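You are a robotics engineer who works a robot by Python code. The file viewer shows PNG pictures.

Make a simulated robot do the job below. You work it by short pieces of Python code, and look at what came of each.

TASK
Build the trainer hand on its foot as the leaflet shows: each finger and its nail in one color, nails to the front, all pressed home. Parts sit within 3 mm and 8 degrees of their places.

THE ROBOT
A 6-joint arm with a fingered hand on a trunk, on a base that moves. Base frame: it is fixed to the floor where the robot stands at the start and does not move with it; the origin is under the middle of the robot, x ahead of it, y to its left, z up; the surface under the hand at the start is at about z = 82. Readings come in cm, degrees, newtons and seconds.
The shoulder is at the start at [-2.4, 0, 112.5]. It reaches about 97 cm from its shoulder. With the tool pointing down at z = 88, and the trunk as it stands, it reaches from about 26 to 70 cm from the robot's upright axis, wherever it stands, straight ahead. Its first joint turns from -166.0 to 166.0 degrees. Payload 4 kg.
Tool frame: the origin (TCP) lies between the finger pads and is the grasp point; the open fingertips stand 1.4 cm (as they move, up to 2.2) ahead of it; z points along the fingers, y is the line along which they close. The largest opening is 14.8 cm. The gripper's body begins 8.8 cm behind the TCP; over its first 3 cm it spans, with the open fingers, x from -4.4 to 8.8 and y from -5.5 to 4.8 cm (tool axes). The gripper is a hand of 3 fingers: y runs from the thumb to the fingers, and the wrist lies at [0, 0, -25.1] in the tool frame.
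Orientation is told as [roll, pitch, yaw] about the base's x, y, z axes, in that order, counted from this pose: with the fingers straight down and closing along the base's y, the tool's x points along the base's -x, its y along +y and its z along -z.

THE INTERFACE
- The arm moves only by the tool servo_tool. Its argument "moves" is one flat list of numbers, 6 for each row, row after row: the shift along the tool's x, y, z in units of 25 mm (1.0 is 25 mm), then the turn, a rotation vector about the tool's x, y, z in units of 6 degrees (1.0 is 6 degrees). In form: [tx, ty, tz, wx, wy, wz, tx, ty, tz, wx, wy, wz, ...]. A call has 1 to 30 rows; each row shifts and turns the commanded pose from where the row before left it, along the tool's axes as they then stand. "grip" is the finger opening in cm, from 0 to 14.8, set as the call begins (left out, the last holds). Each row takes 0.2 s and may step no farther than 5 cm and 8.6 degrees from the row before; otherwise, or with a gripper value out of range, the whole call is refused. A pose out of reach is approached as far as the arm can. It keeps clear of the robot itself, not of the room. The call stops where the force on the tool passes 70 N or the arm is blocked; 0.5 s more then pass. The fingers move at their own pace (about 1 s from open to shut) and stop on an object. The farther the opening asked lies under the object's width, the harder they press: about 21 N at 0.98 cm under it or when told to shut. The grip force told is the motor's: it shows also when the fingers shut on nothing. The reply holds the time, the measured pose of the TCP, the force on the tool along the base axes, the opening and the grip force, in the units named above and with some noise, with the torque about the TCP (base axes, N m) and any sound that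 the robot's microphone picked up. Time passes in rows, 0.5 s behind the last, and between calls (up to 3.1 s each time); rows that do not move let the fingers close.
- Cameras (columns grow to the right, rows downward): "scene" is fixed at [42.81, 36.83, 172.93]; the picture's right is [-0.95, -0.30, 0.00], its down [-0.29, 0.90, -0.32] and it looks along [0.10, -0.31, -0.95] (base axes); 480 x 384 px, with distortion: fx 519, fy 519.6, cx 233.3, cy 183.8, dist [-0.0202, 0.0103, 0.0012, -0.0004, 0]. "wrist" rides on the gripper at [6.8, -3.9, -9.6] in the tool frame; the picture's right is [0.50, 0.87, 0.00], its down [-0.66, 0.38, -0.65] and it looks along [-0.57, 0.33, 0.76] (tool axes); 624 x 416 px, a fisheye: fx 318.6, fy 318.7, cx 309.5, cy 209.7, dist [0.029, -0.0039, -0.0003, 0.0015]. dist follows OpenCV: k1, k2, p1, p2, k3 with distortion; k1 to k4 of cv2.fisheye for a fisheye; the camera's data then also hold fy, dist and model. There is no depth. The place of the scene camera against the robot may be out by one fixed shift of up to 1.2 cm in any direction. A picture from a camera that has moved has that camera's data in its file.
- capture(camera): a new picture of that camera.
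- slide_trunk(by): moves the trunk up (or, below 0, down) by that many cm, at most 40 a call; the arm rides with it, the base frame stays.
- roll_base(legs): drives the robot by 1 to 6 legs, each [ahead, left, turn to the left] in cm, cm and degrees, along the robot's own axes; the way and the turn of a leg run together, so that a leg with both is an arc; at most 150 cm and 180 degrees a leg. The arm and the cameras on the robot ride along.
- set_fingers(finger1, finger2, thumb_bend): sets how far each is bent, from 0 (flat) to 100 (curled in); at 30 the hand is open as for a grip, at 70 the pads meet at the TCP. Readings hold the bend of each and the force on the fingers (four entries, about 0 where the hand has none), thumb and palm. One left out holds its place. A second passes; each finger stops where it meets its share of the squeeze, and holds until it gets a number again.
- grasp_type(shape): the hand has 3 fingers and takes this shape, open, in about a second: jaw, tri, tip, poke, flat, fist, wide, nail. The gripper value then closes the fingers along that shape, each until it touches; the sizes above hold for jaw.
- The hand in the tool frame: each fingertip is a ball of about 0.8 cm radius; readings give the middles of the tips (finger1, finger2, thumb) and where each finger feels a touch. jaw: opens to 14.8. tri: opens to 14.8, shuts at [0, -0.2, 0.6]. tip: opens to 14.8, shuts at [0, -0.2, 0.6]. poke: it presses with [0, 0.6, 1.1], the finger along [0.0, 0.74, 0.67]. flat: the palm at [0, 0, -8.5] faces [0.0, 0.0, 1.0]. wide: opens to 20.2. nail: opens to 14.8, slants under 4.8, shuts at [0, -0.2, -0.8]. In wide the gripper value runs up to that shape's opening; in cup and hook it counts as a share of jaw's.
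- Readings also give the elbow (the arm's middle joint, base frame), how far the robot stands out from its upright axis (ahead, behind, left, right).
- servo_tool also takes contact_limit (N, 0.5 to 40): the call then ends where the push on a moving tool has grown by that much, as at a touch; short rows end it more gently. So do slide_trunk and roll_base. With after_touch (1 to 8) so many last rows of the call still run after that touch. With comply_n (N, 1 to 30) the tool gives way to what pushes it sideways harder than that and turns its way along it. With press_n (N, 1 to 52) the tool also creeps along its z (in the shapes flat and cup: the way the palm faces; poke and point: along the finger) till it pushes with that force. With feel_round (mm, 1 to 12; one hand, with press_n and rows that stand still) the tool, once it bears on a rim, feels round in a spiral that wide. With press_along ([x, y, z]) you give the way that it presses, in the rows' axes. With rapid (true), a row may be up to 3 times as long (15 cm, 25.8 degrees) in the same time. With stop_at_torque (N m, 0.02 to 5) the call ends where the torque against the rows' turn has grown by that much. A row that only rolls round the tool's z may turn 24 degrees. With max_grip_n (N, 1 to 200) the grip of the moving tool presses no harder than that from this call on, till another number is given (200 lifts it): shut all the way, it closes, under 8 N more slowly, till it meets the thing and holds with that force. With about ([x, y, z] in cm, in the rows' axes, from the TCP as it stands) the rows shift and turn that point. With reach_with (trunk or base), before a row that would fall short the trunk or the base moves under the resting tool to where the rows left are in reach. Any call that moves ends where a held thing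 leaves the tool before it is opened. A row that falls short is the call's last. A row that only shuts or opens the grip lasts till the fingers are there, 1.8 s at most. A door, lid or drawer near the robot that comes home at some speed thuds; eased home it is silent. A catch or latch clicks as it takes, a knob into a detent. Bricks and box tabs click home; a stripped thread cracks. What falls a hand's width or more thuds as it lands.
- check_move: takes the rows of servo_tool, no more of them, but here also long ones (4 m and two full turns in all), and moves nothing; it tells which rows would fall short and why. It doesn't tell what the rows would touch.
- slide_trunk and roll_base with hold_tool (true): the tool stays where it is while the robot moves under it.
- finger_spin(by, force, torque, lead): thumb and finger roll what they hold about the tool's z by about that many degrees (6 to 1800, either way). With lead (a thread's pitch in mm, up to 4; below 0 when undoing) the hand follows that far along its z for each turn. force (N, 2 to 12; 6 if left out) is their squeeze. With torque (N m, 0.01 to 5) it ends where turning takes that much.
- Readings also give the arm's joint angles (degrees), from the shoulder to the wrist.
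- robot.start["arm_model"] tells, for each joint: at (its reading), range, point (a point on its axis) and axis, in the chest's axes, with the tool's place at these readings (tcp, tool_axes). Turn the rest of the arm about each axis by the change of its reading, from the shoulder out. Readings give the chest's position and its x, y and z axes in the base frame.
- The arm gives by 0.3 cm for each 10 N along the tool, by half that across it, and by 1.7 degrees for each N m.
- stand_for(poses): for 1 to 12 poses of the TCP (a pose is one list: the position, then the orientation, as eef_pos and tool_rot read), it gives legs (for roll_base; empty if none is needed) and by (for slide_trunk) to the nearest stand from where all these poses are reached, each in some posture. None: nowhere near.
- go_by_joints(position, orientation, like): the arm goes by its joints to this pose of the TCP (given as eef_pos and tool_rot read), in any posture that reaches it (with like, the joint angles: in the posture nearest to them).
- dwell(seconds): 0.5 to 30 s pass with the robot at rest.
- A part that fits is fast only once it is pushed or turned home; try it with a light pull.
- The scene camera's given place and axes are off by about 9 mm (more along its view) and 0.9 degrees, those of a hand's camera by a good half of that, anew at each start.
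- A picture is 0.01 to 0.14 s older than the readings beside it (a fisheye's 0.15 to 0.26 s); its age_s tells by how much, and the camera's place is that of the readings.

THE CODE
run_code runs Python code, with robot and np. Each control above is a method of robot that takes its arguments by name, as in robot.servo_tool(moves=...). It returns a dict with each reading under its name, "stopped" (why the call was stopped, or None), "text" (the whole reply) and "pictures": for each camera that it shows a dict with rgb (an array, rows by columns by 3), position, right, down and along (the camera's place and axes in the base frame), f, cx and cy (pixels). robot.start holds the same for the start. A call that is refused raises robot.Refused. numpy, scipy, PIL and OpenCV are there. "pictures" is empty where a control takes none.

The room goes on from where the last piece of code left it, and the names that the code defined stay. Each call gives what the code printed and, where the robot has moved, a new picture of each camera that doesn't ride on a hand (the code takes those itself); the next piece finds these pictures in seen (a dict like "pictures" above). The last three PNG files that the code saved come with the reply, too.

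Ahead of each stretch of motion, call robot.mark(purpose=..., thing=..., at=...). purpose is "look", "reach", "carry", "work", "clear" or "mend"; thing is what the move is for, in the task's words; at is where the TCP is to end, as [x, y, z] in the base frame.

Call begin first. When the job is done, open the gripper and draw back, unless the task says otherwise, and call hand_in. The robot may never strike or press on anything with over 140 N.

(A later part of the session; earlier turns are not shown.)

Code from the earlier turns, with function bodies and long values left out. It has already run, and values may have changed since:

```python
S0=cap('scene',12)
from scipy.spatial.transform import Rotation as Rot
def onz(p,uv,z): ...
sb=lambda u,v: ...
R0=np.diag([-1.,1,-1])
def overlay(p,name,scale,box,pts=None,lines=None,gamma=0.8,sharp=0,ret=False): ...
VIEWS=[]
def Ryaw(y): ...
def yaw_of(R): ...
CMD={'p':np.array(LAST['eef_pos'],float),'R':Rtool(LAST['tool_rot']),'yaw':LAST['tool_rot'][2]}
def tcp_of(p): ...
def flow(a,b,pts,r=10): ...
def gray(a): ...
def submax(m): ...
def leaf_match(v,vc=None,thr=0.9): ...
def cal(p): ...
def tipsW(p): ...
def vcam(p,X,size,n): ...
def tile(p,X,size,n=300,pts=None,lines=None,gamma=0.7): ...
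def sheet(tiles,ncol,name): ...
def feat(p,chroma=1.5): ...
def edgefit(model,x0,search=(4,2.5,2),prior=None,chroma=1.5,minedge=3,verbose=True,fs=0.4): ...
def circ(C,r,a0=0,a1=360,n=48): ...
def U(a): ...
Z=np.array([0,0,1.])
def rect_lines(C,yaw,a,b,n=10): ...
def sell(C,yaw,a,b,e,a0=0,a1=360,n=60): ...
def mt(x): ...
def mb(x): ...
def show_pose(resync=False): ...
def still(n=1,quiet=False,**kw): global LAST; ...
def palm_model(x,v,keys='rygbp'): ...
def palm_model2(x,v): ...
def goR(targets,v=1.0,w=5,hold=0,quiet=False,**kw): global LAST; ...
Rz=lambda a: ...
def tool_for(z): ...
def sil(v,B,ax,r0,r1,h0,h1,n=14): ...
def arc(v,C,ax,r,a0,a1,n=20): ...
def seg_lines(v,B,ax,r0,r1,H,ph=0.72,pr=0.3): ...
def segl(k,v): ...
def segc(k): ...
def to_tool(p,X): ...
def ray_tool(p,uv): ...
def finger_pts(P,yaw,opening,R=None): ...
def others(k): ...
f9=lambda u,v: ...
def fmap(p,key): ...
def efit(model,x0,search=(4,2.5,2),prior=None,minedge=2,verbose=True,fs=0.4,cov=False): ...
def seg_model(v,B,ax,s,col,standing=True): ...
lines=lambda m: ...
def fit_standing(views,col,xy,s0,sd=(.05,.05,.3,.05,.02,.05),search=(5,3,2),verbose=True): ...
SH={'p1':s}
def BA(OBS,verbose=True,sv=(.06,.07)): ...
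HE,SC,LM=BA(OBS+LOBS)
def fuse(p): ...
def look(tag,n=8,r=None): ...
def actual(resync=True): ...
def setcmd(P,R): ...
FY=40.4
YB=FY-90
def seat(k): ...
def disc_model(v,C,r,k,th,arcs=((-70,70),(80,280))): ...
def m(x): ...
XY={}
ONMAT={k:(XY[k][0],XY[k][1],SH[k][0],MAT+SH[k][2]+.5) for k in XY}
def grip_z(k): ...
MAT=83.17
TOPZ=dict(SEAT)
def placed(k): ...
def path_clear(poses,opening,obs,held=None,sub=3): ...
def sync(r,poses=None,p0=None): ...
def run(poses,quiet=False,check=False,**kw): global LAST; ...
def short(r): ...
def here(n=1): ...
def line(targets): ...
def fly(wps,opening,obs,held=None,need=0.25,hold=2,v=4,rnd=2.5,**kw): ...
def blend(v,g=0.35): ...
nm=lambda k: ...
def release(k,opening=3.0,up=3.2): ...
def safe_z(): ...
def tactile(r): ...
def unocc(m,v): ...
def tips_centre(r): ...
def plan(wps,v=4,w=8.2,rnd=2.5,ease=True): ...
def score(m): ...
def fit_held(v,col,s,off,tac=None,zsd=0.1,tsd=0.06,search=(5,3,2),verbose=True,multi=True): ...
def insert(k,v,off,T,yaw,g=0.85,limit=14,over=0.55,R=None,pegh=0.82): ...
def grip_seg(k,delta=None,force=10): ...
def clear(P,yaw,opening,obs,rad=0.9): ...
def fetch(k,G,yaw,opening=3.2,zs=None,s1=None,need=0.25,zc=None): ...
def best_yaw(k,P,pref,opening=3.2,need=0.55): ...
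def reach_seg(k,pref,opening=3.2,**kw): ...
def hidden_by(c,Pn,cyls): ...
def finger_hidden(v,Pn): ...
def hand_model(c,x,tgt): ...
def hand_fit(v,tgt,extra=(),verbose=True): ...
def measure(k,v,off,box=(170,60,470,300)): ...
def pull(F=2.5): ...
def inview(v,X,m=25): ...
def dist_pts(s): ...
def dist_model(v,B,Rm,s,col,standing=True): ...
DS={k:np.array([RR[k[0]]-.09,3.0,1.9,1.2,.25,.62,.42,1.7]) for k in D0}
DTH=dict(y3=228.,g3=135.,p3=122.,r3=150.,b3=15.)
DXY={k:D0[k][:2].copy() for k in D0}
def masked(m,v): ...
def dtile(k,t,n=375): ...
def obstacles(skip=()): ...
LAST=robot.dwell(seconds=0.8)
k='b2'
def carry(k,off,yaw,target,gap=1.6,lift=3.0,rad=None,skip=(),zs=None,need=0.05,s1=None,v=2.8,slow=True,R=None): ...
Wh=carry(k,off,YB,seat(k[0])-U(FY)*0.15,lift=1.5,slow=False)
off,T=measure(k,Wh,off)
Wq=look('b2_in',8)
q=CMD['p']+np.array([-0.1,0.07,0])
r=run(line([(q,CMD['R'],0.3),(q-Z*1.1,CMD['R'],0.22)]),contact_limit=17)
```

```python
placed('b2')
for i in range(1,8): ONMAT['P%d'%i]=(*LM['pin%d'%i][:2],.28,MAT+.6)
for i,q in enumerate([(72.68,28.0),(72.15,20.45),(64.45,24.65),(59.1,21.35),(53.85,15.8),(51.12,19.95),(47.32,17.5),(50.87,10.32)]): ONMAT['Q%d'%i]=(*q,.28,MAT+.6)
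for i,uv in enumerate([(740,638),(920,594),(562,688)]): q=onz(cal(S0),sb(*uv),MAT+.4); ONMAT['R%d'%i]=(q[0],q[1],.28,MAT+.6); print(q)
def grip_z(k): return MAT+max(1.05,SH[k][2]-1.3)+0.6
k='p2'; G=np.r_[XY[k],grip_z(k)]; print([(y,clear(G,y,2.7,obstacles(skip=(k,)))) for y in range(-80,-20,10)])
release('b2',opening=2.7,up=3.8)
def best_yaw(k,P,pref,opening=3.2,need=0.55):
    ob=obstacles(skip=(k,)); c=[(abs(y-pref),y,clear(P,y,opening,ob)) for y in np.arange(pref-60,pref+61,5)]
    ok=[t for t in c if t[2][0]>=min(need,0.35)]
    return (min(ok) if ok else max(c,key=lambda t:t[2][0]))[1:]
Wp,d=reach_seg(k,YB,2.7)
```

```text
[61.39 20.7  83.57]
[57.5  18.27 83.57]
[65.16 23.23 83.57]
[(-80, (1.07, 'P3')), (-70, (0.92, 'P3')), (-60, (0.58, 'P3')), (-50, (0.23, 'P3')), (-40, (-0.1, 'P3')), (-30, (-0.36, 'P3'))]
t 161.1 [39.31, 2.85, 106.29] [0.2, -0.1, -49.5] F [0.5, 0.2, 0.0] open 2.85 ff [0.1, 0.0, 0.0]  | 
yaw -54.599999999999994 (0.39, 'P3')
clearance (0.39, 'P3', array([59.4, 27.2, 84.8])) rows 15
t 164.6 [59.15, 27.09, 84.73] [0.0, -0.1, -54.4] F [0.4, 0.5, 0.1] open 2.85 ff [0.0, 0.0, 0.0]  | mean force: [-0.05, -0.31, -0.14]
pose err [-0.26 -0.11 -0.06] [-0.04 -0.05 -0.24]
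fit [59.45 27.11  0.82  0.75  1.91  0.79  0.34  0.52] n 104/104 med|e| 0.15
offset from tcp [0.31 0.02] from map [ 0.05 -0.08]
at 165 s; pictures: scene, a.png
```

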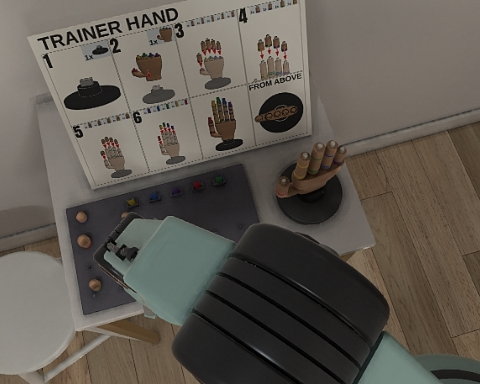

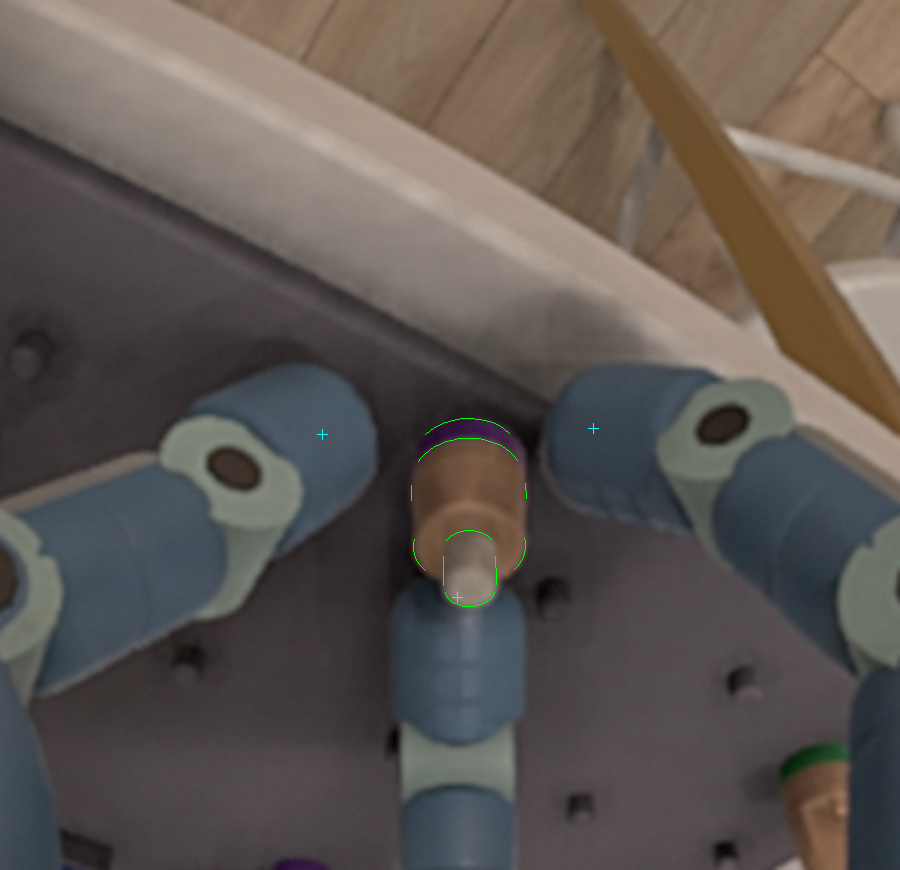

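```python
Wg,off=grip_seg(k,d*1.05)
print(LAST['grasp_force'],LAST['fingertips'],LAST['bend'])
def lift_check(k,off,target):
    robot.mark(purpose='carry',thing=nm(k),at=(target+Z*off[2]).tolist())
    r=run(line([(CMD['p']+Z*0.75,CMD['R'],0.25),(CMD['p']+Z*1.8,CMD['R'],0.55)])); print(LAST['grasp_force'],LAST['fingertips'],LAST['bend'])
    return look(k+'_lift',6)
v=lift_check(k,off,seat(k[0])); B,ax=fit_held(v,k[0],SH[k],off,tips_centre(LAST),0.15); print(to_tool(v,B))
```

```text
t 167.1 [59.53, 27.24, 84.77] [0.0, -0.1, -54.5] F [-0.5, -0.4, -0.7] open 1.41 ff [8.3, 8.1, 8.0]  | mean force: [0.07, -0.03, 0.0] | touch: [[0.7, 0.26, 0.56], [-0.71, 0.33, 0.56], [0.05, -0.81, 0.5]]
held [-0.08 -0.03  1.48 -1.07  0.67] score 58
in tool [-0.07 -0.04  1.48] [-0.02  0.01 -1.  ] tactile centre [-0.   -0.07]
pose err [-0.1   0.06  0.02] [ 0.02 -0.03 -0.04]
9.8 [[1.09, 0.67, 0.42], [-1.14, 0.55, 0.41], [0.11, -1.42, 0.46]] [68.0, 68.0, 66.0]
t 168.5 [59.64, 26.98, 86.57] [0.1, -0.1, -54.5] F [0.5, -0.1, -0.6] open 1.41 ff [8.1, 8.2, 8.3]  | touch: [[0.7, 0.28, 0.61], [-0.7, 0.27, 0.6], [0.09, -0.83, 0.44]]
10.1 [[1.09, 0.67, 0.42], [-1.14, 0.55, 0.41], [0.11, -1.42, 0.46]] [68.0, 68.0, 66.0]
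held [-0.03 -0.07  1.38  0.3   0.3 ] score 58
[-0.04 -0.08  1.38]
at 169 s; pictures: scene
```

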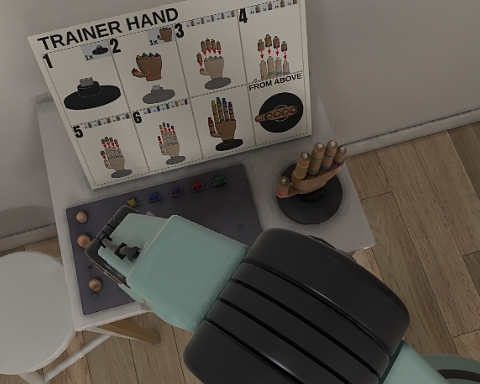

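```python
off=np.array([-0.05,-0.07,1.4])
Wh=carry(k,off,YB,seat(k[0])-U(FY)*0.15,lift=1.5,slow=False,zs=106.9,s1=9)
off,T=measure(k,Wh,off)
for y in (YB-5,YB,YB+5): print('finger clearance at home',y,clear(seat(k[0])-Ryaw(y)@off,y,1.2,obstacles(skip=(k,'Fp')),0.8))
```

```text
clearance (0.26, 'Fb', array([ 37.7,   1.3, 103.9])) rows 20
t 173.0 [37.64, 1.25, 102.27] [-0.1, 0.1, -49.6] F [-0.3, -0.1, -0.2] open 1.41 ff [7.7, 6.6, 7.7]  | mean force: [-0.38, 0.02, -0.45] | touch: [[0.72, 0.32, 0.51], [-0.63, 0.33, 0.41], [-0.04, -0.82, 0.56]]
held [ 0.12 -0.13  1.65  2.5  -0.76] score 47
in tool [ 0.07 -0.11  1.65] [ 0.04 -0.01 -1.  ] tactile [ 0.05 -0.05]
fit [0.05 0.03 0.06] n 139/450 med|e| 0.74
B [ 37.51   1.24 100.64] seat [37.83  1.3  99.18] move [ 0.32  0.06 -1.46] pose err [-0.03 -0.    0.16]
finger clearance at home -54.6 (0.02, 'Fb')
finger clearance at home -49.6 (0.15, 'Fb')
finger clearance at home -44.6 (0.11, 'Fb')
at 173 s; pictures: scene, b.png
```

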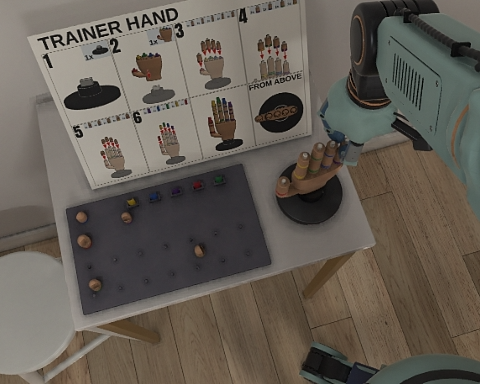

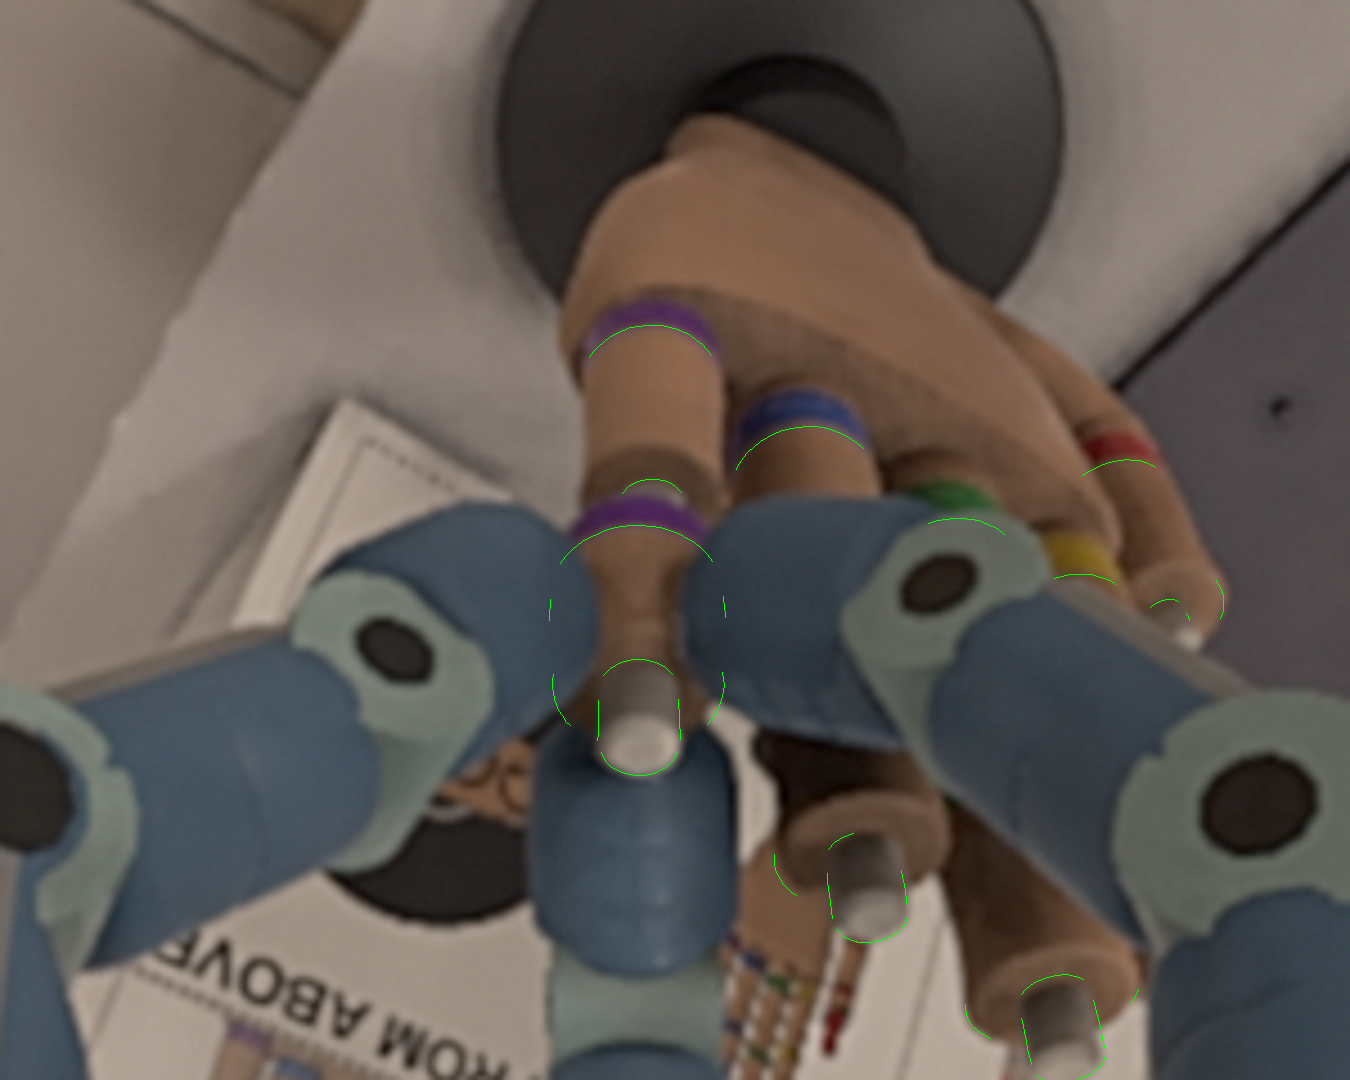

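```python
print(Wh['read']['fingertips'],Wh['read']['bend'],Wh['read']['grasp_force'])
c=cal(Wh); tc=np.array([0.03,-0.06])
B,ax=fit_held(Wh,'p',SH[k],np.array([0,0,1.8]),tc,0.4,tsd=0.03); print(to_tool(Wh,B),B)
sheet([tile(v,tcp_of(v)[0]-Z*0.6,4,500,lines=lines(seg_model(c,B,ax,SH[k],'p',False)) if v is Wh else None) for v in (Wg,VIEWS[-2],Wh)],3,'a.png')
for v in VIEWS:
    if v['tag'].endswith(('grip','hover','lift')): print(v['tag'],v['read']['grasp_force'],v['read']['opening'],v['read']['bend'],np.array(v['read']['fingertips'])[:,2],tips_centre(v['read']))
```

```text
[[1.09, 0.67, 0.42], [-1.11, 0.43, 0.59], [0.09, -1.32, 0.43]] [68.0, 68.0, 66.0] 10.0
held [ 0.02 -0.07  1.83  0.38  0.47] score 48
[ 0.01 -0.08  1.83] [ 37.58   1.22 100.46]
palm_grip 20.6 3.81 [63.0, 63.0, 60.0] [0.53 0.3  0.64] [-0.05 -0.27]
palm_hover 20.4 3.68 [66.0, 65.0, 59.0] [0.26 0.19 0.58] [ 0.01 -0.65]
p1_grip 7.1 1.17 [66.0, 68.0, 66.0] [0.62 0.62 0.56] [ 0.22 -0.11]
p1_hover 6.9 1.2 [66.0, 68.0, 67.0] [0.57 0.62 0.56] [ 0.27 -0.09]
b1_grip 10.1 1.36 [67.0, 67.0, 66.0] [0.64 0.45 0.46] [-0.13 -0.05]
b1_hover 9.6 1.36 [68.0, 67.0, 66.0] [0.64 0.45 0.46] [-0.13 -0.05]
g1_grip 7.1 1.25 [65.0, 67.0, 66.0] [0.68 0.62 0.58] [ 0.11 -0.04]
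g1_hover 7.1 0.95 [65.0, 66.0, 68.0] [0.68 0.64 0.62] [0.01 0.25]
y1_grip 6.7 1.26 [67.0, 67.0, 66.0] [0.6  0.63 0.58] [ 0.05 -0.04]
y1_hover 7.3 1.36 [66.0, 67.0, 66.0] [0.71 0.52 0.51] [0.05 0.06]
r1_grip 10.6 1.71 [66.0, 66.0, 66.0] [0.53 0.64 0.53] [-0.05  0.2 ]
r1_hover 10.6 1.71 [66.0, 66.0, 66.0] [0.53 0.64 0.53] [-0.05  0.2 ]
g2_grip 6.7 1.42 [66.0, 67.0, 66.0] [0.54 0.57 0.42] [0.14 0.01]
g2_hover 7.1 1.47 [66.0, 68.0, 66.0] [0.5  0.54 0.42] [0.04 0.02]
y2_grip 7.3 1.3 [66.0, 68.0, 66.0] [0.45 0.64 0.55] [0.03 0.07]
y2_hover 6.8 1.21 [66.0, 67.0, 67.0] [0.59 0.51 0.55] [0.19 0.1 ]
b2_grip 9.9 1.48 [68.0, 68.0, 65.0] [0.6  0.53 0.47] [ 0.03 -0.11]
b2_hover 0.0 0.18 [70.0, 69.0, 69.0] [0.66 0.54 0.62] [ 0.05 -0.22]
b2_grip 9.7 1.29 [67.0, 67.0, 66.0] [0.62 0.52 0.44] [-0.02  0.03]
b2_lift 10.2 1.29 [67.0, 67.0, 66.0] [0.62 0.64 0.44] [-0.02  0.03]
b2_hover 10.4 1.33 [67.0, 67.0, 66.0] [0.55 0.51 0.44] [ 0.   -0.01]
p2_grip 9.8 1.41 [68.0, 68.0, 66.0] [0.42 0.41 0.46] [ 0.01 -0.1 ]
p2_lift 10.1 1.41 [68.0, 68.0, 66.0] [0.42 0.41 0.46] [ 0.01 -0.1 ]
p2_hover 10.0 1.41 [68.0, 68.0, 66.0] [0.42 0.59 0.43] [ 0.06 -0.06]
at 173 s; pictures: a.png
```

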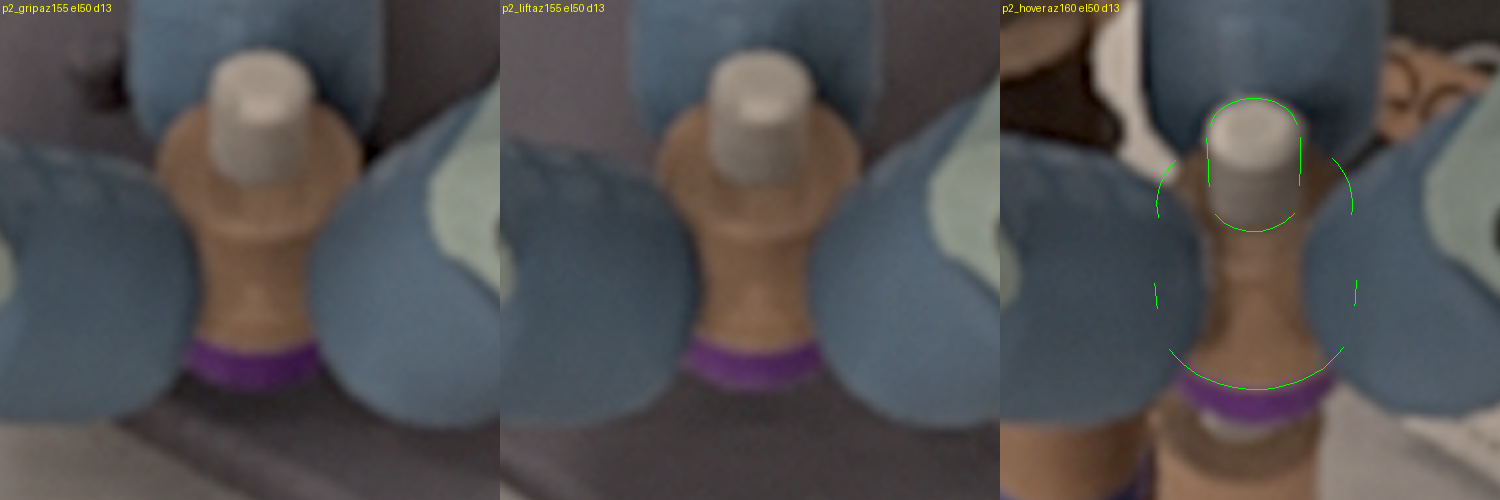

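```python
off=np.array([0.01,-0.08,1.85])
r=insert(k,Wh,off,np.array([37.83,1.32,99.15]),YB,g=0.9,limit=16,over=0.6)
if 'snap' in r['text']: pull(2); P,R=show_pose(); print(P+R@off)
Wq=look('p2_in',6); overlay(cal(Wq),'a.png',5,(200,90,440,290),sharp=1)
```

```text
t 175.4 [37.86, 1.37, 101.02] [-0.2, -0.2, -49.6] F [0.1, 0.8, 4.0] open 1.48 ff [8.9, 7.5, 9.5] STOP stopped in row 8: the force on the tool changed by as much a | touch: [[0.74, 0.31, 0.48], [-0.54, 0.31, 0.47], [-0.02, -0.74, 0.47]] | heard: snap
z over expected home 0.05
t 176.3 [37.88, 1.29, 101.23] [-0.2, -0.1, -49.6] F [-0.5, -0.5, -5.2] open 1.44 ff [6.8, 5.9, 7.0]  | mean force: [-0.1, 0.25, -5.79] | touch: [[0.76, 0.4, 0.48], [-0.6, 0.26, 0.46], [-0.03, -0.8, 0.53]]
tcp [ 37.89   1.29 101.25] [ -0.22  -0.05 -49.68]
[37.82  1.24 99.4 ]
at 176 s; pictures: scene, a.png
```

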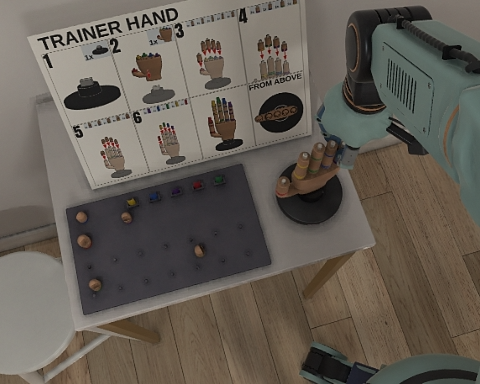

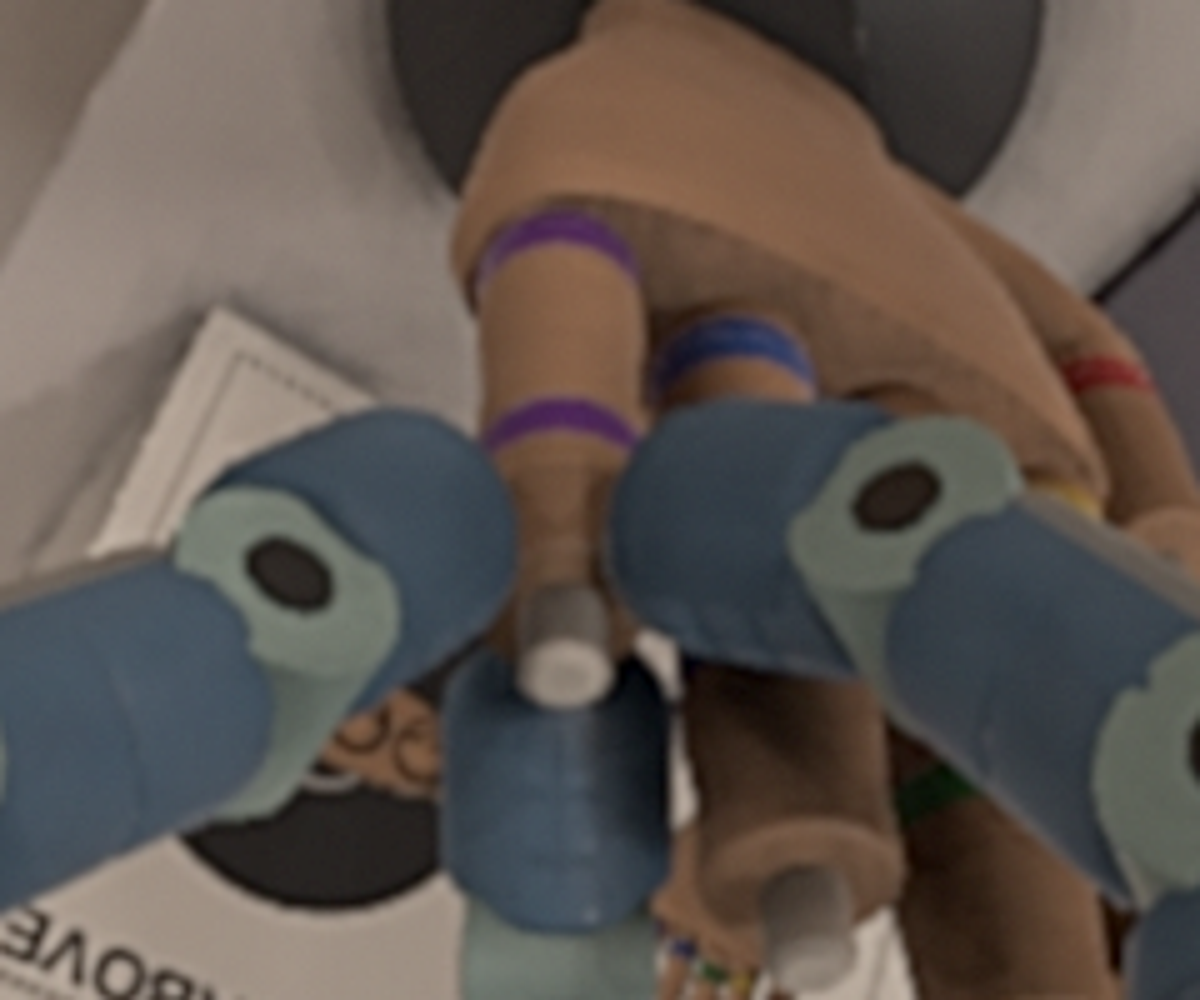

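```python
TOPZ['p']=99.17; placed('p2')
VT={}
for v in VIEWS:
    t=v['tag']
    while t in VT: t+='+'
    VT[t]=v
DV=dict(r3='b2_pre b2_grip y2_grip p1_grip',g3='p1_pre p1_grip p2_pre p2_grip',p3='b2_pre2 b2_grip+ y2_pre p1_pre',y3='y1_pre y1_grip palm_pre b2_pre',b3='p1_grip r1_pre drop b2_grip')
for k in DS: DS[k][4:]=[.27,.66,.42,1.58]
def fit_dist(k,views,free=(0,1,2,3,4,5,6,7),search=(3,2,1.5),th0=None,sd=(.03,.1,.2,.1,.05,.05,.03,.1),verbose=True,pervw=0.08):
    cs=[cal(v) for v in views]; s0=DS[k].copy(); n=len(views); sd=np.array(sd); th0=DTH[k] if th0 is None else th0
    def M(x,w=None):
        o=[]
        for i,c in enumerate(cs):
            m=dist_model(c,np.r_[x[:2]+x[11+2*i:13+2*i],MAT],Rz(x[2]),x[3:11],k[0]) 
            if len(m)!=NL[i]: m=(m+[m[-1]]*2)[:NL[i]]
            o+=m
        return o if w is None else [it[:4]+(q,) for it,q in zip(o,w)]
    x0=np.r_[DXY[k],th0,s0,np.zeros(2*n)]
    ms=[dist_model(c,np.r_[x0[:2],MAT],Rz(th0),s0,k[0]) for c in cs]; NL=[len(m) for m in ms]
    w=[it[4]*~finger_hidden(v,it[1]) for v,m in zip(views,ms) for it in m]
    x=efit(lambda x:M(x,w),x0,search=search,prior=lambda x:np.r_[(x[3:11]-s0)/sd*.5,x[11:]/pervw*.5,(x[2]-th0)/20],minedge=1.2,verbose=False)
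    if verbose: print(k,'xy',x[:2],'theta %.1f'%x[2],'shape',x[3:11],'score %.0f'%score(M(x,w)))
    return x
FX={}
for k in ('r3','g3','p3','y3'):
    FX[k]=fit_dist(k,[VT[t] for t in DV[k].split()],search=(4,2.5,1.5))
def dtile2(k,i,n=375,draw=True):
    v=VT[DV[k].split()[i]]; x=FX[k]; B=np.r_[x[:2]+x[11+2*i:13+2*i],MAT]
    return tile(v,B+Z*1.5,3.8,n,lines=lines(dist_model(cal(v),B,Rz(x[2]),x[3:11],k[0])) if draw else None)
sheet([dtile2(k,i) for k in ('r3','g3','p3','y3') for i in range(4)],4,'a.png')
sheet([tile(VT[t],np.r_[DXY[k],MAT+1.5],3.8,500) for k,t in (('r3','b2_pre'),('p3','b2_pre2'),('g3','p2_pre'),('b3','drop'),('b3','b2_grip'),('b3','b2_pre2'))],3,'b.png')
```

```text
r3 xy [74.96 24.34] theta 156.0 shape [1.   3.01 1.84 1.2  0.22 0.66 0.42 1.66] score 290
g3 xy [70.27 30.7 ] theta 137.6 shape [0.87 2.93 1.83 1.2  0.19 0.65 0.42 1.59] score 218
p3 xy [69.58 18.14] theta 123.0 shape [0.77 2.99 1.79 1.2  0.19 0.62 0.42 1.61] score 273
y3 xy [55.36 19.71] theta 232.5 shape [0.82 2.95 1.84 1.2  0.24 0.66 0.42 1.58] score 199
at 176 s; pictures: a.png, b.png
```

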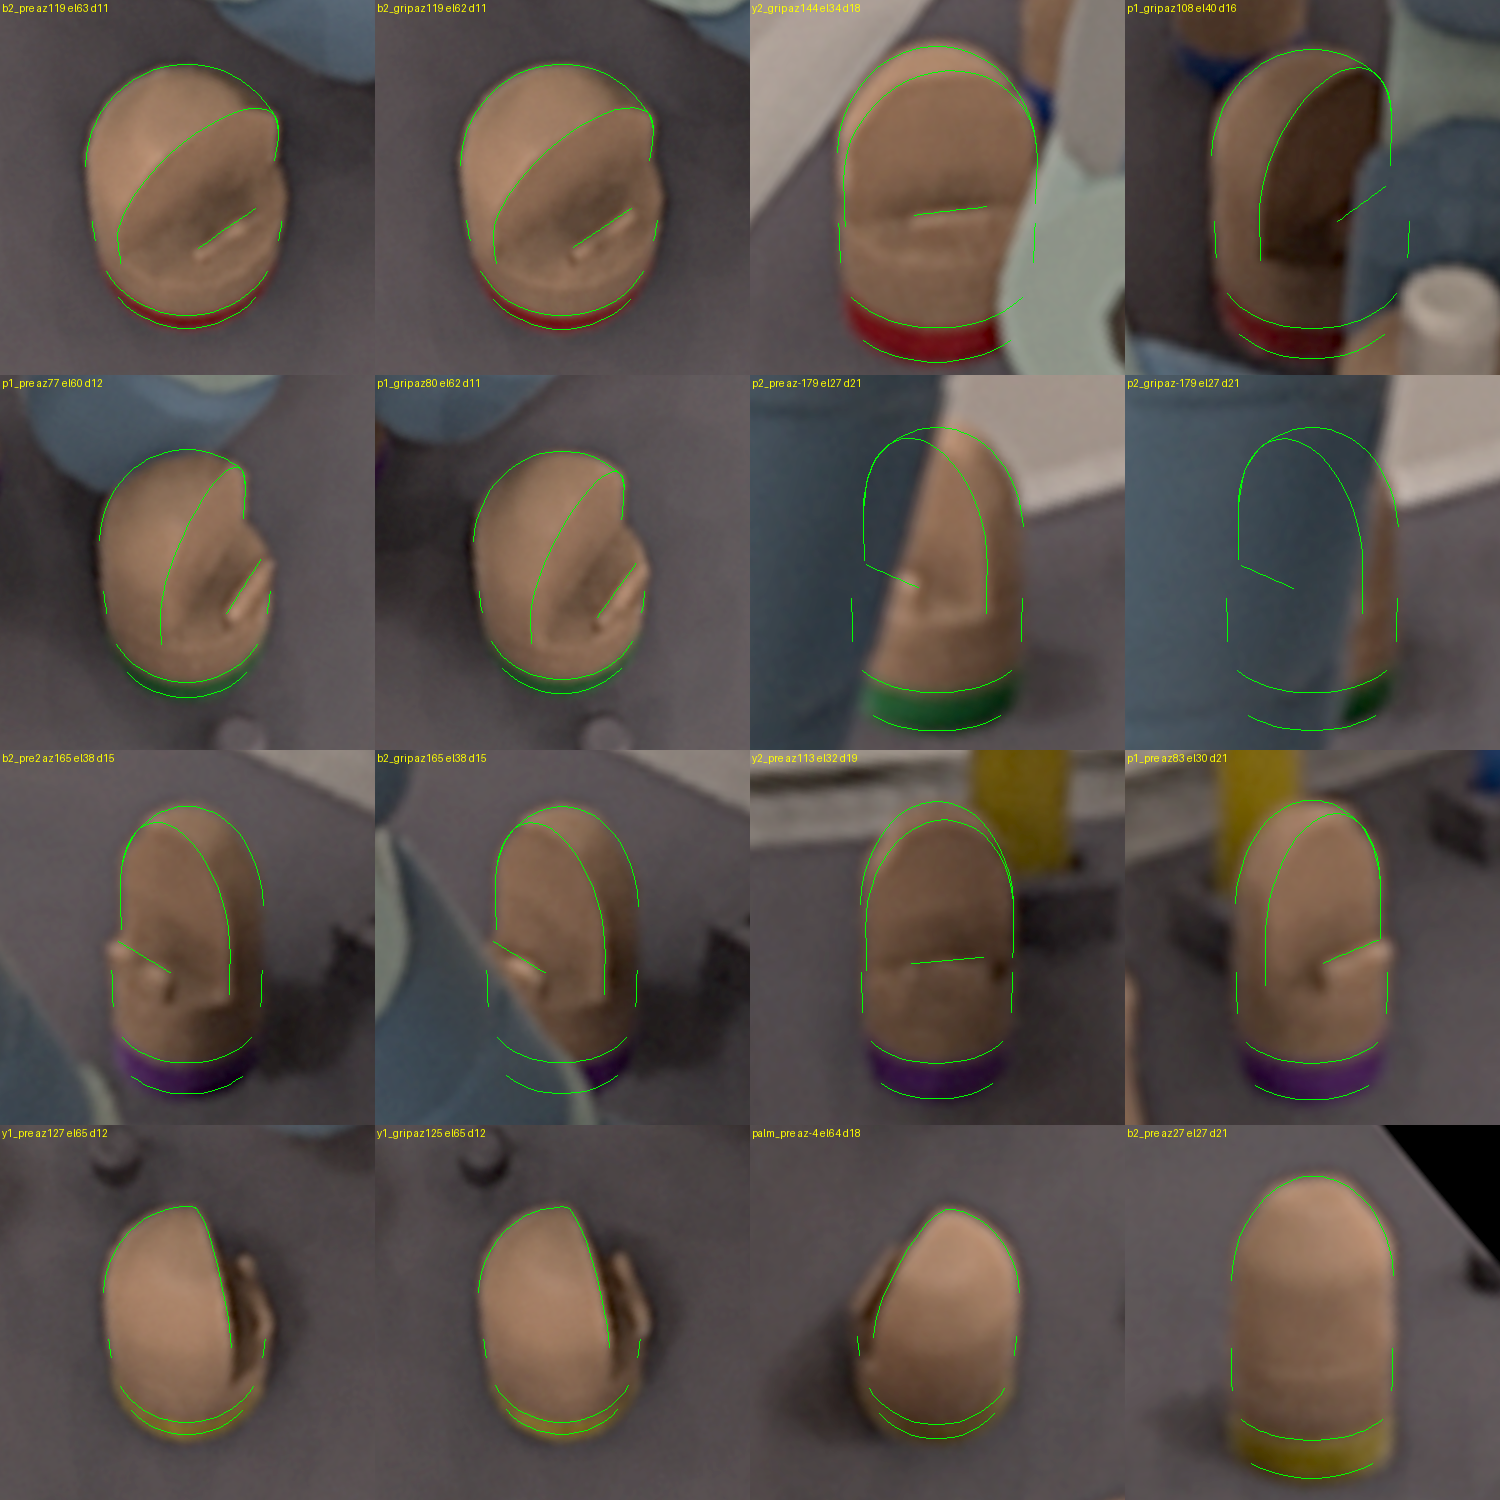

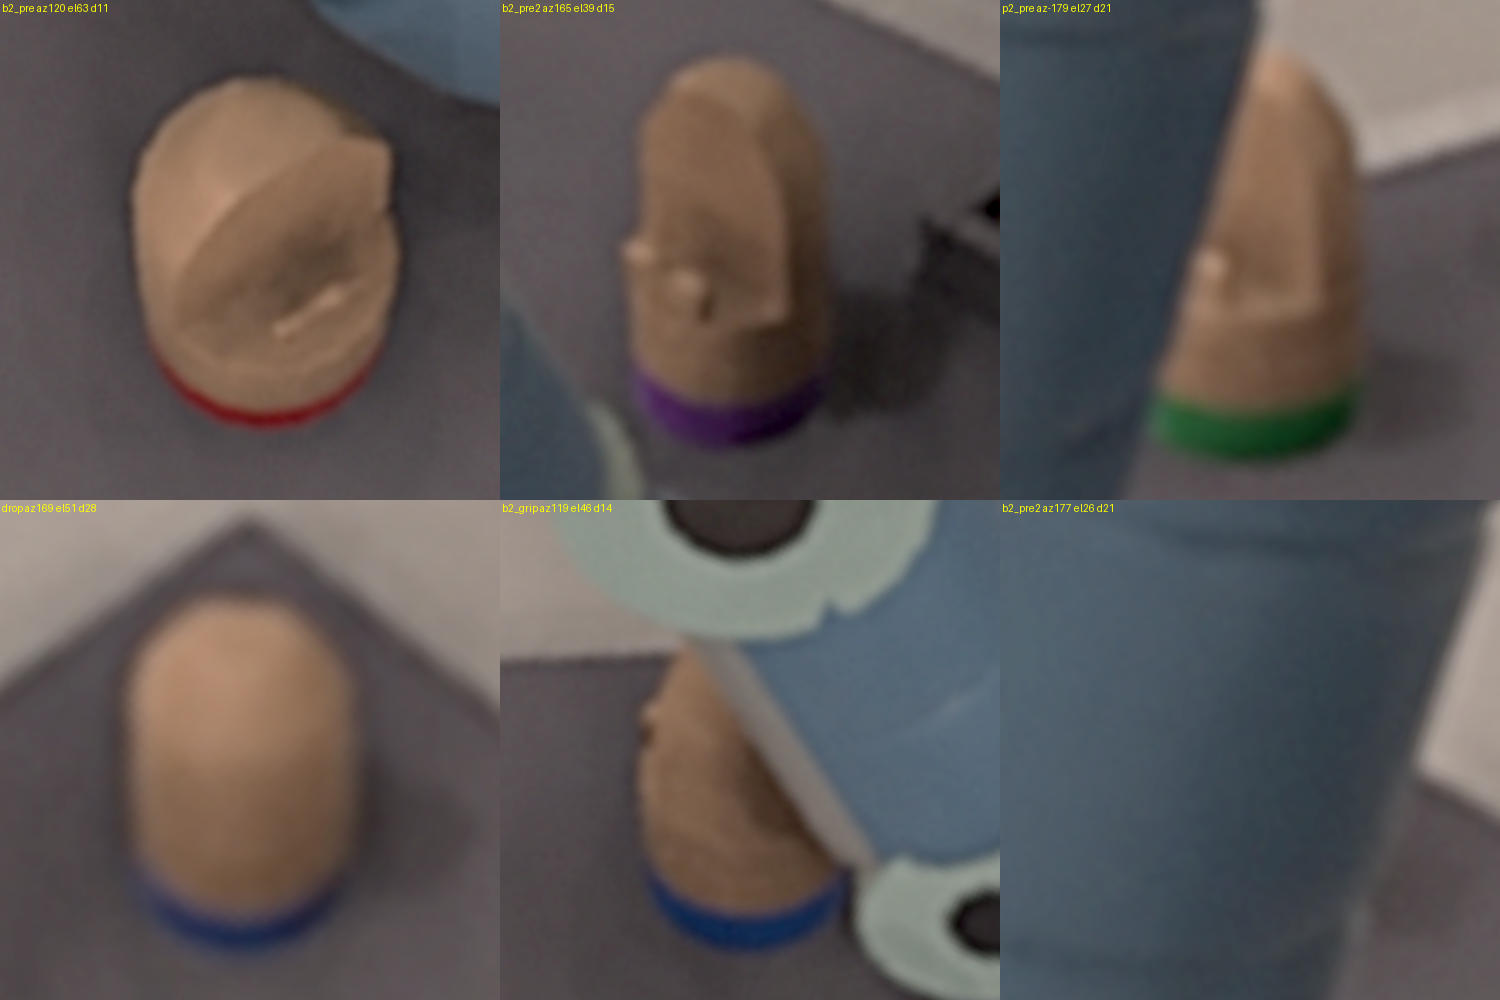

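```python
for k in FX: DXY[k]=FX[k][:2]; DTH[k]=FX[k][2]; DS[k]=FX[k][3:11].copy()
DS['b3']=np.array([.81,2.97,1.83,1.2,.2,.64,.42,1.6])
for k in DS: DS[k][1:]=[2.98,1.83,1.2,.2,.64,.42,1.6]
for th in (-30,-15,0,15): FX['b3']=fit_dist('b3',[VT[t] for t in 'p1_grip p1_pre r1_pre drop b2_grip'.split()],th0=th,sd=(.02,.03,.03,.03,.01,.01,.01,.01))
for k in DXY: ONMAT[k]=(*DXY[k],DS[k][0]+.02,MAT+2.4); ONMAT[k+'t']=(*DXY[k],.5,MAT+3.0)
for k,ty,sk in (('b3',180,()),('r3',240,('b3',)),('g3',240,('b3','r3')),('y3',240,('b3','r3','g3')),('p3',180,('b3','r3','g3','y3'))):
    th=DTH[k] if k!='b3' else -8; G=np.r_[DXY[k],MAT+1.6]
    print(k,[(round(th-ty+e),clear(G,th-ty+e,2*DS[k][0]+1.2,obstacles(skip=(k,)+sk))) for e in (-10,-5,0,5,10)])
```

```text
b3 xy [77.25 20.45] theta -13.2 shape [0.81 2.94 1.82 1.2  0.19 0.64 0.42 1.6 ] score 197
b3 xy [77.25 20.45] theta -12.8 shape [0.81 2.94 1.82 1.2  0.19 0.64 0.42 1.6 ] score 197
b3 xy [77.25 20.45] theta -12.3 shape [0.81 2.94 1.82 1.2  0.19 0.64 0.42 1.6 ] score 196
Traceback (most recent call last):
  File "code88", line 22, in fit_dist
    x=efit(lambda x:M(x,w),x0,search=search,prior=lambda x:np.r_[(x[3:11]-s0)/sd*.5,x[11:]/pervw*.5,(x[2]-th0)/20],minedge=1.2,verbose=False)
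  File "code30", line 45, in efit
    s=least_squares(rres,x); x=s.x
  File "code30", line 44, in rres
    r=res(x); m=len(r)-npr; r[:m]=np.sign(r[:m])*fs*np.sqrt(np.log1p((r[:m]/fs)**2)); return r
  File "code30", line 39, in res
    o=[((proj(it[0],it[1])-e)*n).sum(1)*w for it,(e,n,w) in zip(model(x),tg)]
         ~~~~~~~~~~~~~~~~~^~
ValueError: operands could not be broadcast together with shapes (30,2) (34,2)
at 176 s; pictures: none, as the robot has not moved
```

```python
DXY['b3']=FX['b3'][:2]; DTH['b3']=-12.7
def dist_model(v,B,Rm,s,col,standing=True,front=True):
    r,H,h0,hs,d,dl,wl,hl=s; ax=Rm[:,2]; T=lambda L:np.asarray(L,float)@Rm.T+B; mid=B+ax*1.5
    o=[(v,arc(v,B+ax*.48,ax,r,-60,60,20),mid+ax,'-'+col,1.0)]
    if standing: o.append((v,arc(v,B+ax*.02,ax,r-.02,-50,50,14),mid+ax,col,0.6))
    o+=[(v,l,mid,'skin',1.0) for l in sil(v,B,ax,r,r,0.6,hs-.1,6)]
    Q=dist_pts(s); Q=Q[216:]; W=T(Q); e=(mid-v['position']); e/=np.linalg.norm(e); a=np.cross(e,ax); a/=np.linalg.norm(a); b=np.cross(a,e)
    D=W-v['position']; uv=np.stack([D@a,D@b],1)/(D@e)[:,None]; th=np.radians(np.linspace(2,178,30)); sc=uv@np.stack([np.cos(th),np.sin(th)]); w=np.exp((sc-sc.max(0))*np.linalg.norm(mid-v['position'])/0.004); w/=w.sum(0)
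    o.append((v,w.T@W,mid,'skin',1.0))
    if front:
        hmax=h0+(H-h0)*np.sqrt(1-(d/r)**2); wb=np.sqrt(r*r-d*d); t=np.radians(np.linspace(0,180,24))
        archp=np.r_[np.linspace([d,wb,hs+.1],[d,wb,h0-.05],5),np.stack([np.full(24,d),wb*np.cos(t),h0+(hmax-h0)*np.sin(t)],1),np.linspace([d,-wb,h0-.05],[d,-wb,hs+.1],5)]
        o.append((v,T(archp),T([d,0,h0]),None,1.0))
        o.append((v,T(np.linspace([dl,-wl*.85,hl],[dl,wl*.85,hl],14)),T([dl+.3,0,hl-.3]),'lum',1.5))
    return o
def wrap(a): return (a+180)%360-180
def fit_dist(k,views,search=(3,2,1.5),th0=None,xy0=None,sd=(.02,.04,.05,.03,.015,.015,.01,.02),verbose=True,pervw=0.08):
    cs=[cal(v) for v in views]; s0=DS[k].copy(); n=len(views); sd=np.array(sd); th0=DTH[k] if th0 is None else th0; xy0=DXY[k] if xy0 is None else xy0
    fr=[abs(wrap(np.degrees(np.arctan2(*(c['position'][:2]-xy0)[::-1]))-th0))<85 for c in cs]
    def M(x,w=None):
        o=[it for i,c in enumerate(cs) for it in dist_model(c,np.r_[x[:2]+x[11+2*i:13+2*i],MAT],Rz(x[2]),x[3:11],k[0],True,fr[i])]
        return o if w is None else [it[:4]+(q,) for it,q in zip(o,w)]
    x0=np.r_[xy0,th0,s0,np.zeros(2*n)]; V={id(c):v for c,v in zip(cs,views)}
    w=[it[4]*~finger_hidden(V[id(it[0])],it[1]) for it in M(x0)]
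    x=efit(lambda x:M(x,w),x0,search=search,prior=lambda x:np.r_[(x[3:11]-s0)/sd*.5,x[11:]/pervw*.5,(x[2]-th0)/20],minedge=1.2,verbose=False)
    if verbose: print(k,'xy',x[:2],'theta %.1f'%x[2],'shape',x[3:11],'score %.0f'%score(M(x,w)))
    return x
def finger_hidden(v,Pn,rad=1.1):
    P,R=tcp_of(v); Fp=finger_pts(P,0,2*(np.linalg.norm(np.array(v['read']['fingertips'])[:,:2],axis=1).mean()-.8),R); O=cal(v)['position']
    d=Pn-O; L=np.linalg.norm(d,axis=1); d=d/L[:,None]; t=(Fp-O)@d.T; dist=np.linalg.norm((Fp-O)[:,None,:]-t[...,None]*d[None],axis=2)
    return ((dist<rad)&(t<L[None]+.3)).any(0)
for k in DXY: ONMAT[k]=(*DXY[k],DS[k][0]+.02,MAT+2.4); ONMAT[k+'t']=(*DXY[k],.5,MAT+3.0)
for k,ty,sk in (('b3',180,()),('r3',240,('b3',)),('g3',240,('b3','r3')),('y3',240,('b3','r3','g3')),('p3',180,('b3','r3','g3','y3'))):
    th=DTH[k]; G=np.r_[DXY[k],MAT+1.6]
    print(k,[(round(th-ty+e),clear(G,th-ty+e,2*DS[k][0]+1.2,obstacles(skip=(k,)+sk))) for e in (-10,-5,0,5,10)])
```

```text
b3 [(-203, (1.65, 'Q1')), (-198, (1.44, 'r3')), (-193, (1.19, 'r3')), (-188, (0.93, 'r3')), (-183, (0.67, 'r3'))]
r3 [(-94, (2.34, 'Q0')), (-89, (2.5, 'P6')), (-84, (2.42, 'Q0')), (-79, (2.21, 'Q0')), (-74, (2.0, 'Q0'))]
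g3 [(-112, (0.84, 'P7')), (-107, (0.7, 'P7')), (-102, (0.56, 'P7')), (-97, (0.43, 'P7')), (-92, (0.29, 'P7'))]
y3 [(-18, (0.38, 'P2')), (-13, (0.56, 'P2')), (-8, (0.69, 'Q3')), (-3, (0.7, 'Q3')), (2, (0.75, 'Q3'))]
p3 [(-67, (0.39, 'ynh')), (-62, (0.58, 'ynh')), (-57, (0.76, 'ynh')), (-52, (0.73, 'ynh')), (-47, (0.55, 'ynh'))]
at 176 s; pictures: none, as the robot has not moved
```

```python
def reach_dist(k,ty,**kw):
    G=np.r_[DXY[k],MAT+1.63]; op=round(2*DS[k][0]+1.25,1); yp=DTH[k]-ty
    v=fetch(k,G,yp,op,**kw)
    c=cal(v); x=efit(lambda x:dist_model(c,np.r_[x,MAT],Rz(DTH[k]),DS[k],k[0])[:5],DXY[k],search=(6,3),verbose=False)
    x=fit_dist(k,[v],xy0=x,search=(4,2.5,1.5),pervw=1e-3)
    d=x[:2]-tcp_of(v)[0][:2]; print('offset from tcp',d,'from map',x[:2]-DXY[k],'theta change',x[2]-DTH[k],'yaw now',yaw_of(tcp_of(v)[1])[2])
    B=np.r_[x[:2],MAT]; sheet([tile(v,B+Z*1.5,4.2,650),tile(v,B+Z*1.5,4.2,650,lines=lines(dist_model(c,B,Rz(x[2]),x[3:11],k[0])))],2,'a.png')
    return v,d*0.9,x
release('p2',opening=2.6,up=5.0)
k='b3'; Wp,d,x=reach_dist(k,180)
```

```text
t 179.6 [37.97, 1.32, 106.43] [-0.2, -0.1, -49.6] F [0.1, 0.4, 0.1] open 2.62 ff [0.0, 0.0, 0.1]  | 
clearance (0.93, 'pegg', array([ 43.4,   4. , 107.1])) rows 23
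t 184.6 [77.39, 20.26, 84.66] [-0.1, 0.1, 167.6] F [0.4, 0.3, 0.0] open 2.92 ff [0.0, 0.0, 0.0]  | mean force: [0.28, -0.18, -0.34]
pose err [ 0.17 -0.12 -0.11] [ 0.16  0.21 -0.23]
b3 xy [77.04 20.53] theta -14.0 shape [0.83 2.98 1.83 1.2  0.22 0.63 0.42 1.61] score 90
offset from tcp [-0.39  0.2 ] from map [-0.22  0.08] theta change -1.3317766701887397 yaw now 167.5285828380548
at 185 s; pictures: scene, a.png
```

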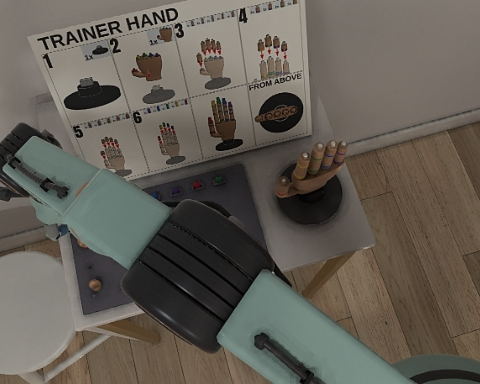

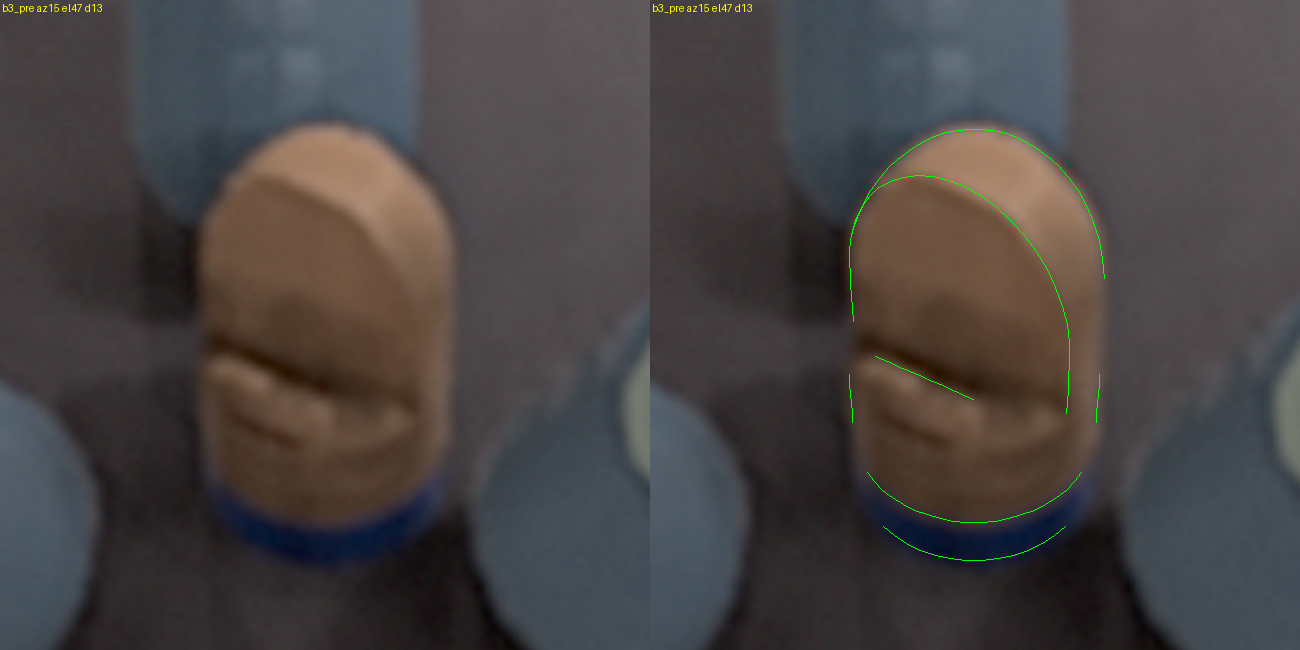

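```python
DS[k]=x[3:11].copy(); DXY[k]=x[:2]; DTH[k]=x[2]
def fit_held_dist(v,k,off,rel,tac=None,zsd=0.1,tsd=0.05,verbose=True,dzs=(0,.3,-.25)):
    """rel: bed heading minus tool yaw. returns bottom, rotation (picture frame)"""
    c=cal(v); P,R=tcp_of(v); t0=off[:2] if tac is None else tac[:2]; s=DS[k]
    def unpack(x):
        Rm=R@R0@Rot.from_euler('xy',x[3:5],degrees=True).as_matrix()@Rz(x[5]); return P+R@np.r_[x[:2],.6]-Rm[:,2]*(x[2]-.6),Rm
    x0=np.r_[t0,off[2],0,0,rel]; best=None
    for dz in dzs:
        xs=x0+[0,0,dz,0,0,0]; w=[it[4]*~finger_hidden(v,it[1],0.95) for it in dist_model(c,*unpack(xs),s,k[0],False)]
        M=lambda x:[it[:4]+(q,) for it,q in zip(dist_model(c,*unpack(x),s,k[0],False),w)]
        x=efit(M,xs,search=(4,2.5,1.5),prior=lambda x:np.r_[(x[:2]-t0)/tsd,(x[2]-xs[2])/zsd,x[3:5]/3,(x[5]-rel)/10],minedge=1.2,verbose=False)
        sc=score(M(x))/sum(q.sum() for q in w)*100-abs(dz)*4
        if best is None or sc>best[0]: best=(sc,x)
    B,Rm=unpack(best[1])
    if verbose: print('held',best[1],'score %.0f'%best[0],'bottom in tool',to_tool(v,B))
    return B,Rm,best[1]
def tac_of(v):
    t=tactile(0); c=tips_centre(v['read']); return c if t is None or not .6<t[2]<1.25 else (t[:2]+c)/2
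def show_held(v,k,B,Rm,name='b.png',extra=[]):
    sheet([tile(v,B+Z*1.0,5,650),tile(v,B+Z*1.0,5,650,lines=lines(dist_model(cal(v),B,Rm,DS[k],k[0],False))+extra)],2,name)
def grip_dist(k,d,ty,force=7):
    y=CMD['yaw']+np.clip(wrap(DTH[k]-ty-yaw_of(tcp_of(VIEWS[-1])[1])[2]),-15,15)
    if np.linalg.norm(d)>0.12 or abs(y-CMD['yaw'])>2: run(line([(CMD['p']+np.r_[d,0],Ryaw(y),1)]),quiet=True)
    run(here(1),grip=0,max_grip_n=force,quiet=True); run(here(2)); print(LAST['grasp_force'],LAST['fingertips'],LAST['bend'])
    v=look(k+'_grip',8); P,R=tcp_of(v); blend(v,0.4)
    B,Rm,x=fit_held_dist(v,k,np.array([0,0,P[2]-MAT]),ty,tac_of(v),0.06,dzs=(0,)); show_held(v,k,B,Rm)
    return v,to_tool(v,B),x[5]
Wg,off,rel=grip_dist(k,d*1.05,180)
```

```text
t 186.9 [76.94, 20.44, 84.69] [0.0, -0.1, 165.6] F [-0.6, 0.5, 0.4] open 1.05 ff [5.8, 3.3, 5.6]  | mean force: [-0.01, -0.26, -0.13] | touch: [[0.9, 0.58, 0.55], [-0.59, 0.53, 0.49], [0.07, -0.77, 0.71]]
4.4 [[1.32, 0.93, 0.62], [-1.04, 0.72, 0.58], [-0.03, -1.24, 0.65]] [66.0, 67.0, 68.0]
pose err [-0.   -0.1   0.02] [-0.02 -0.12  0.09]
held [  0.1    0.14   1.54  -0.32   0.04 181.73] score 74 bottom in tool [0.1  0.14 1.54]
at 187 s; pictures: scene, b.png
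```

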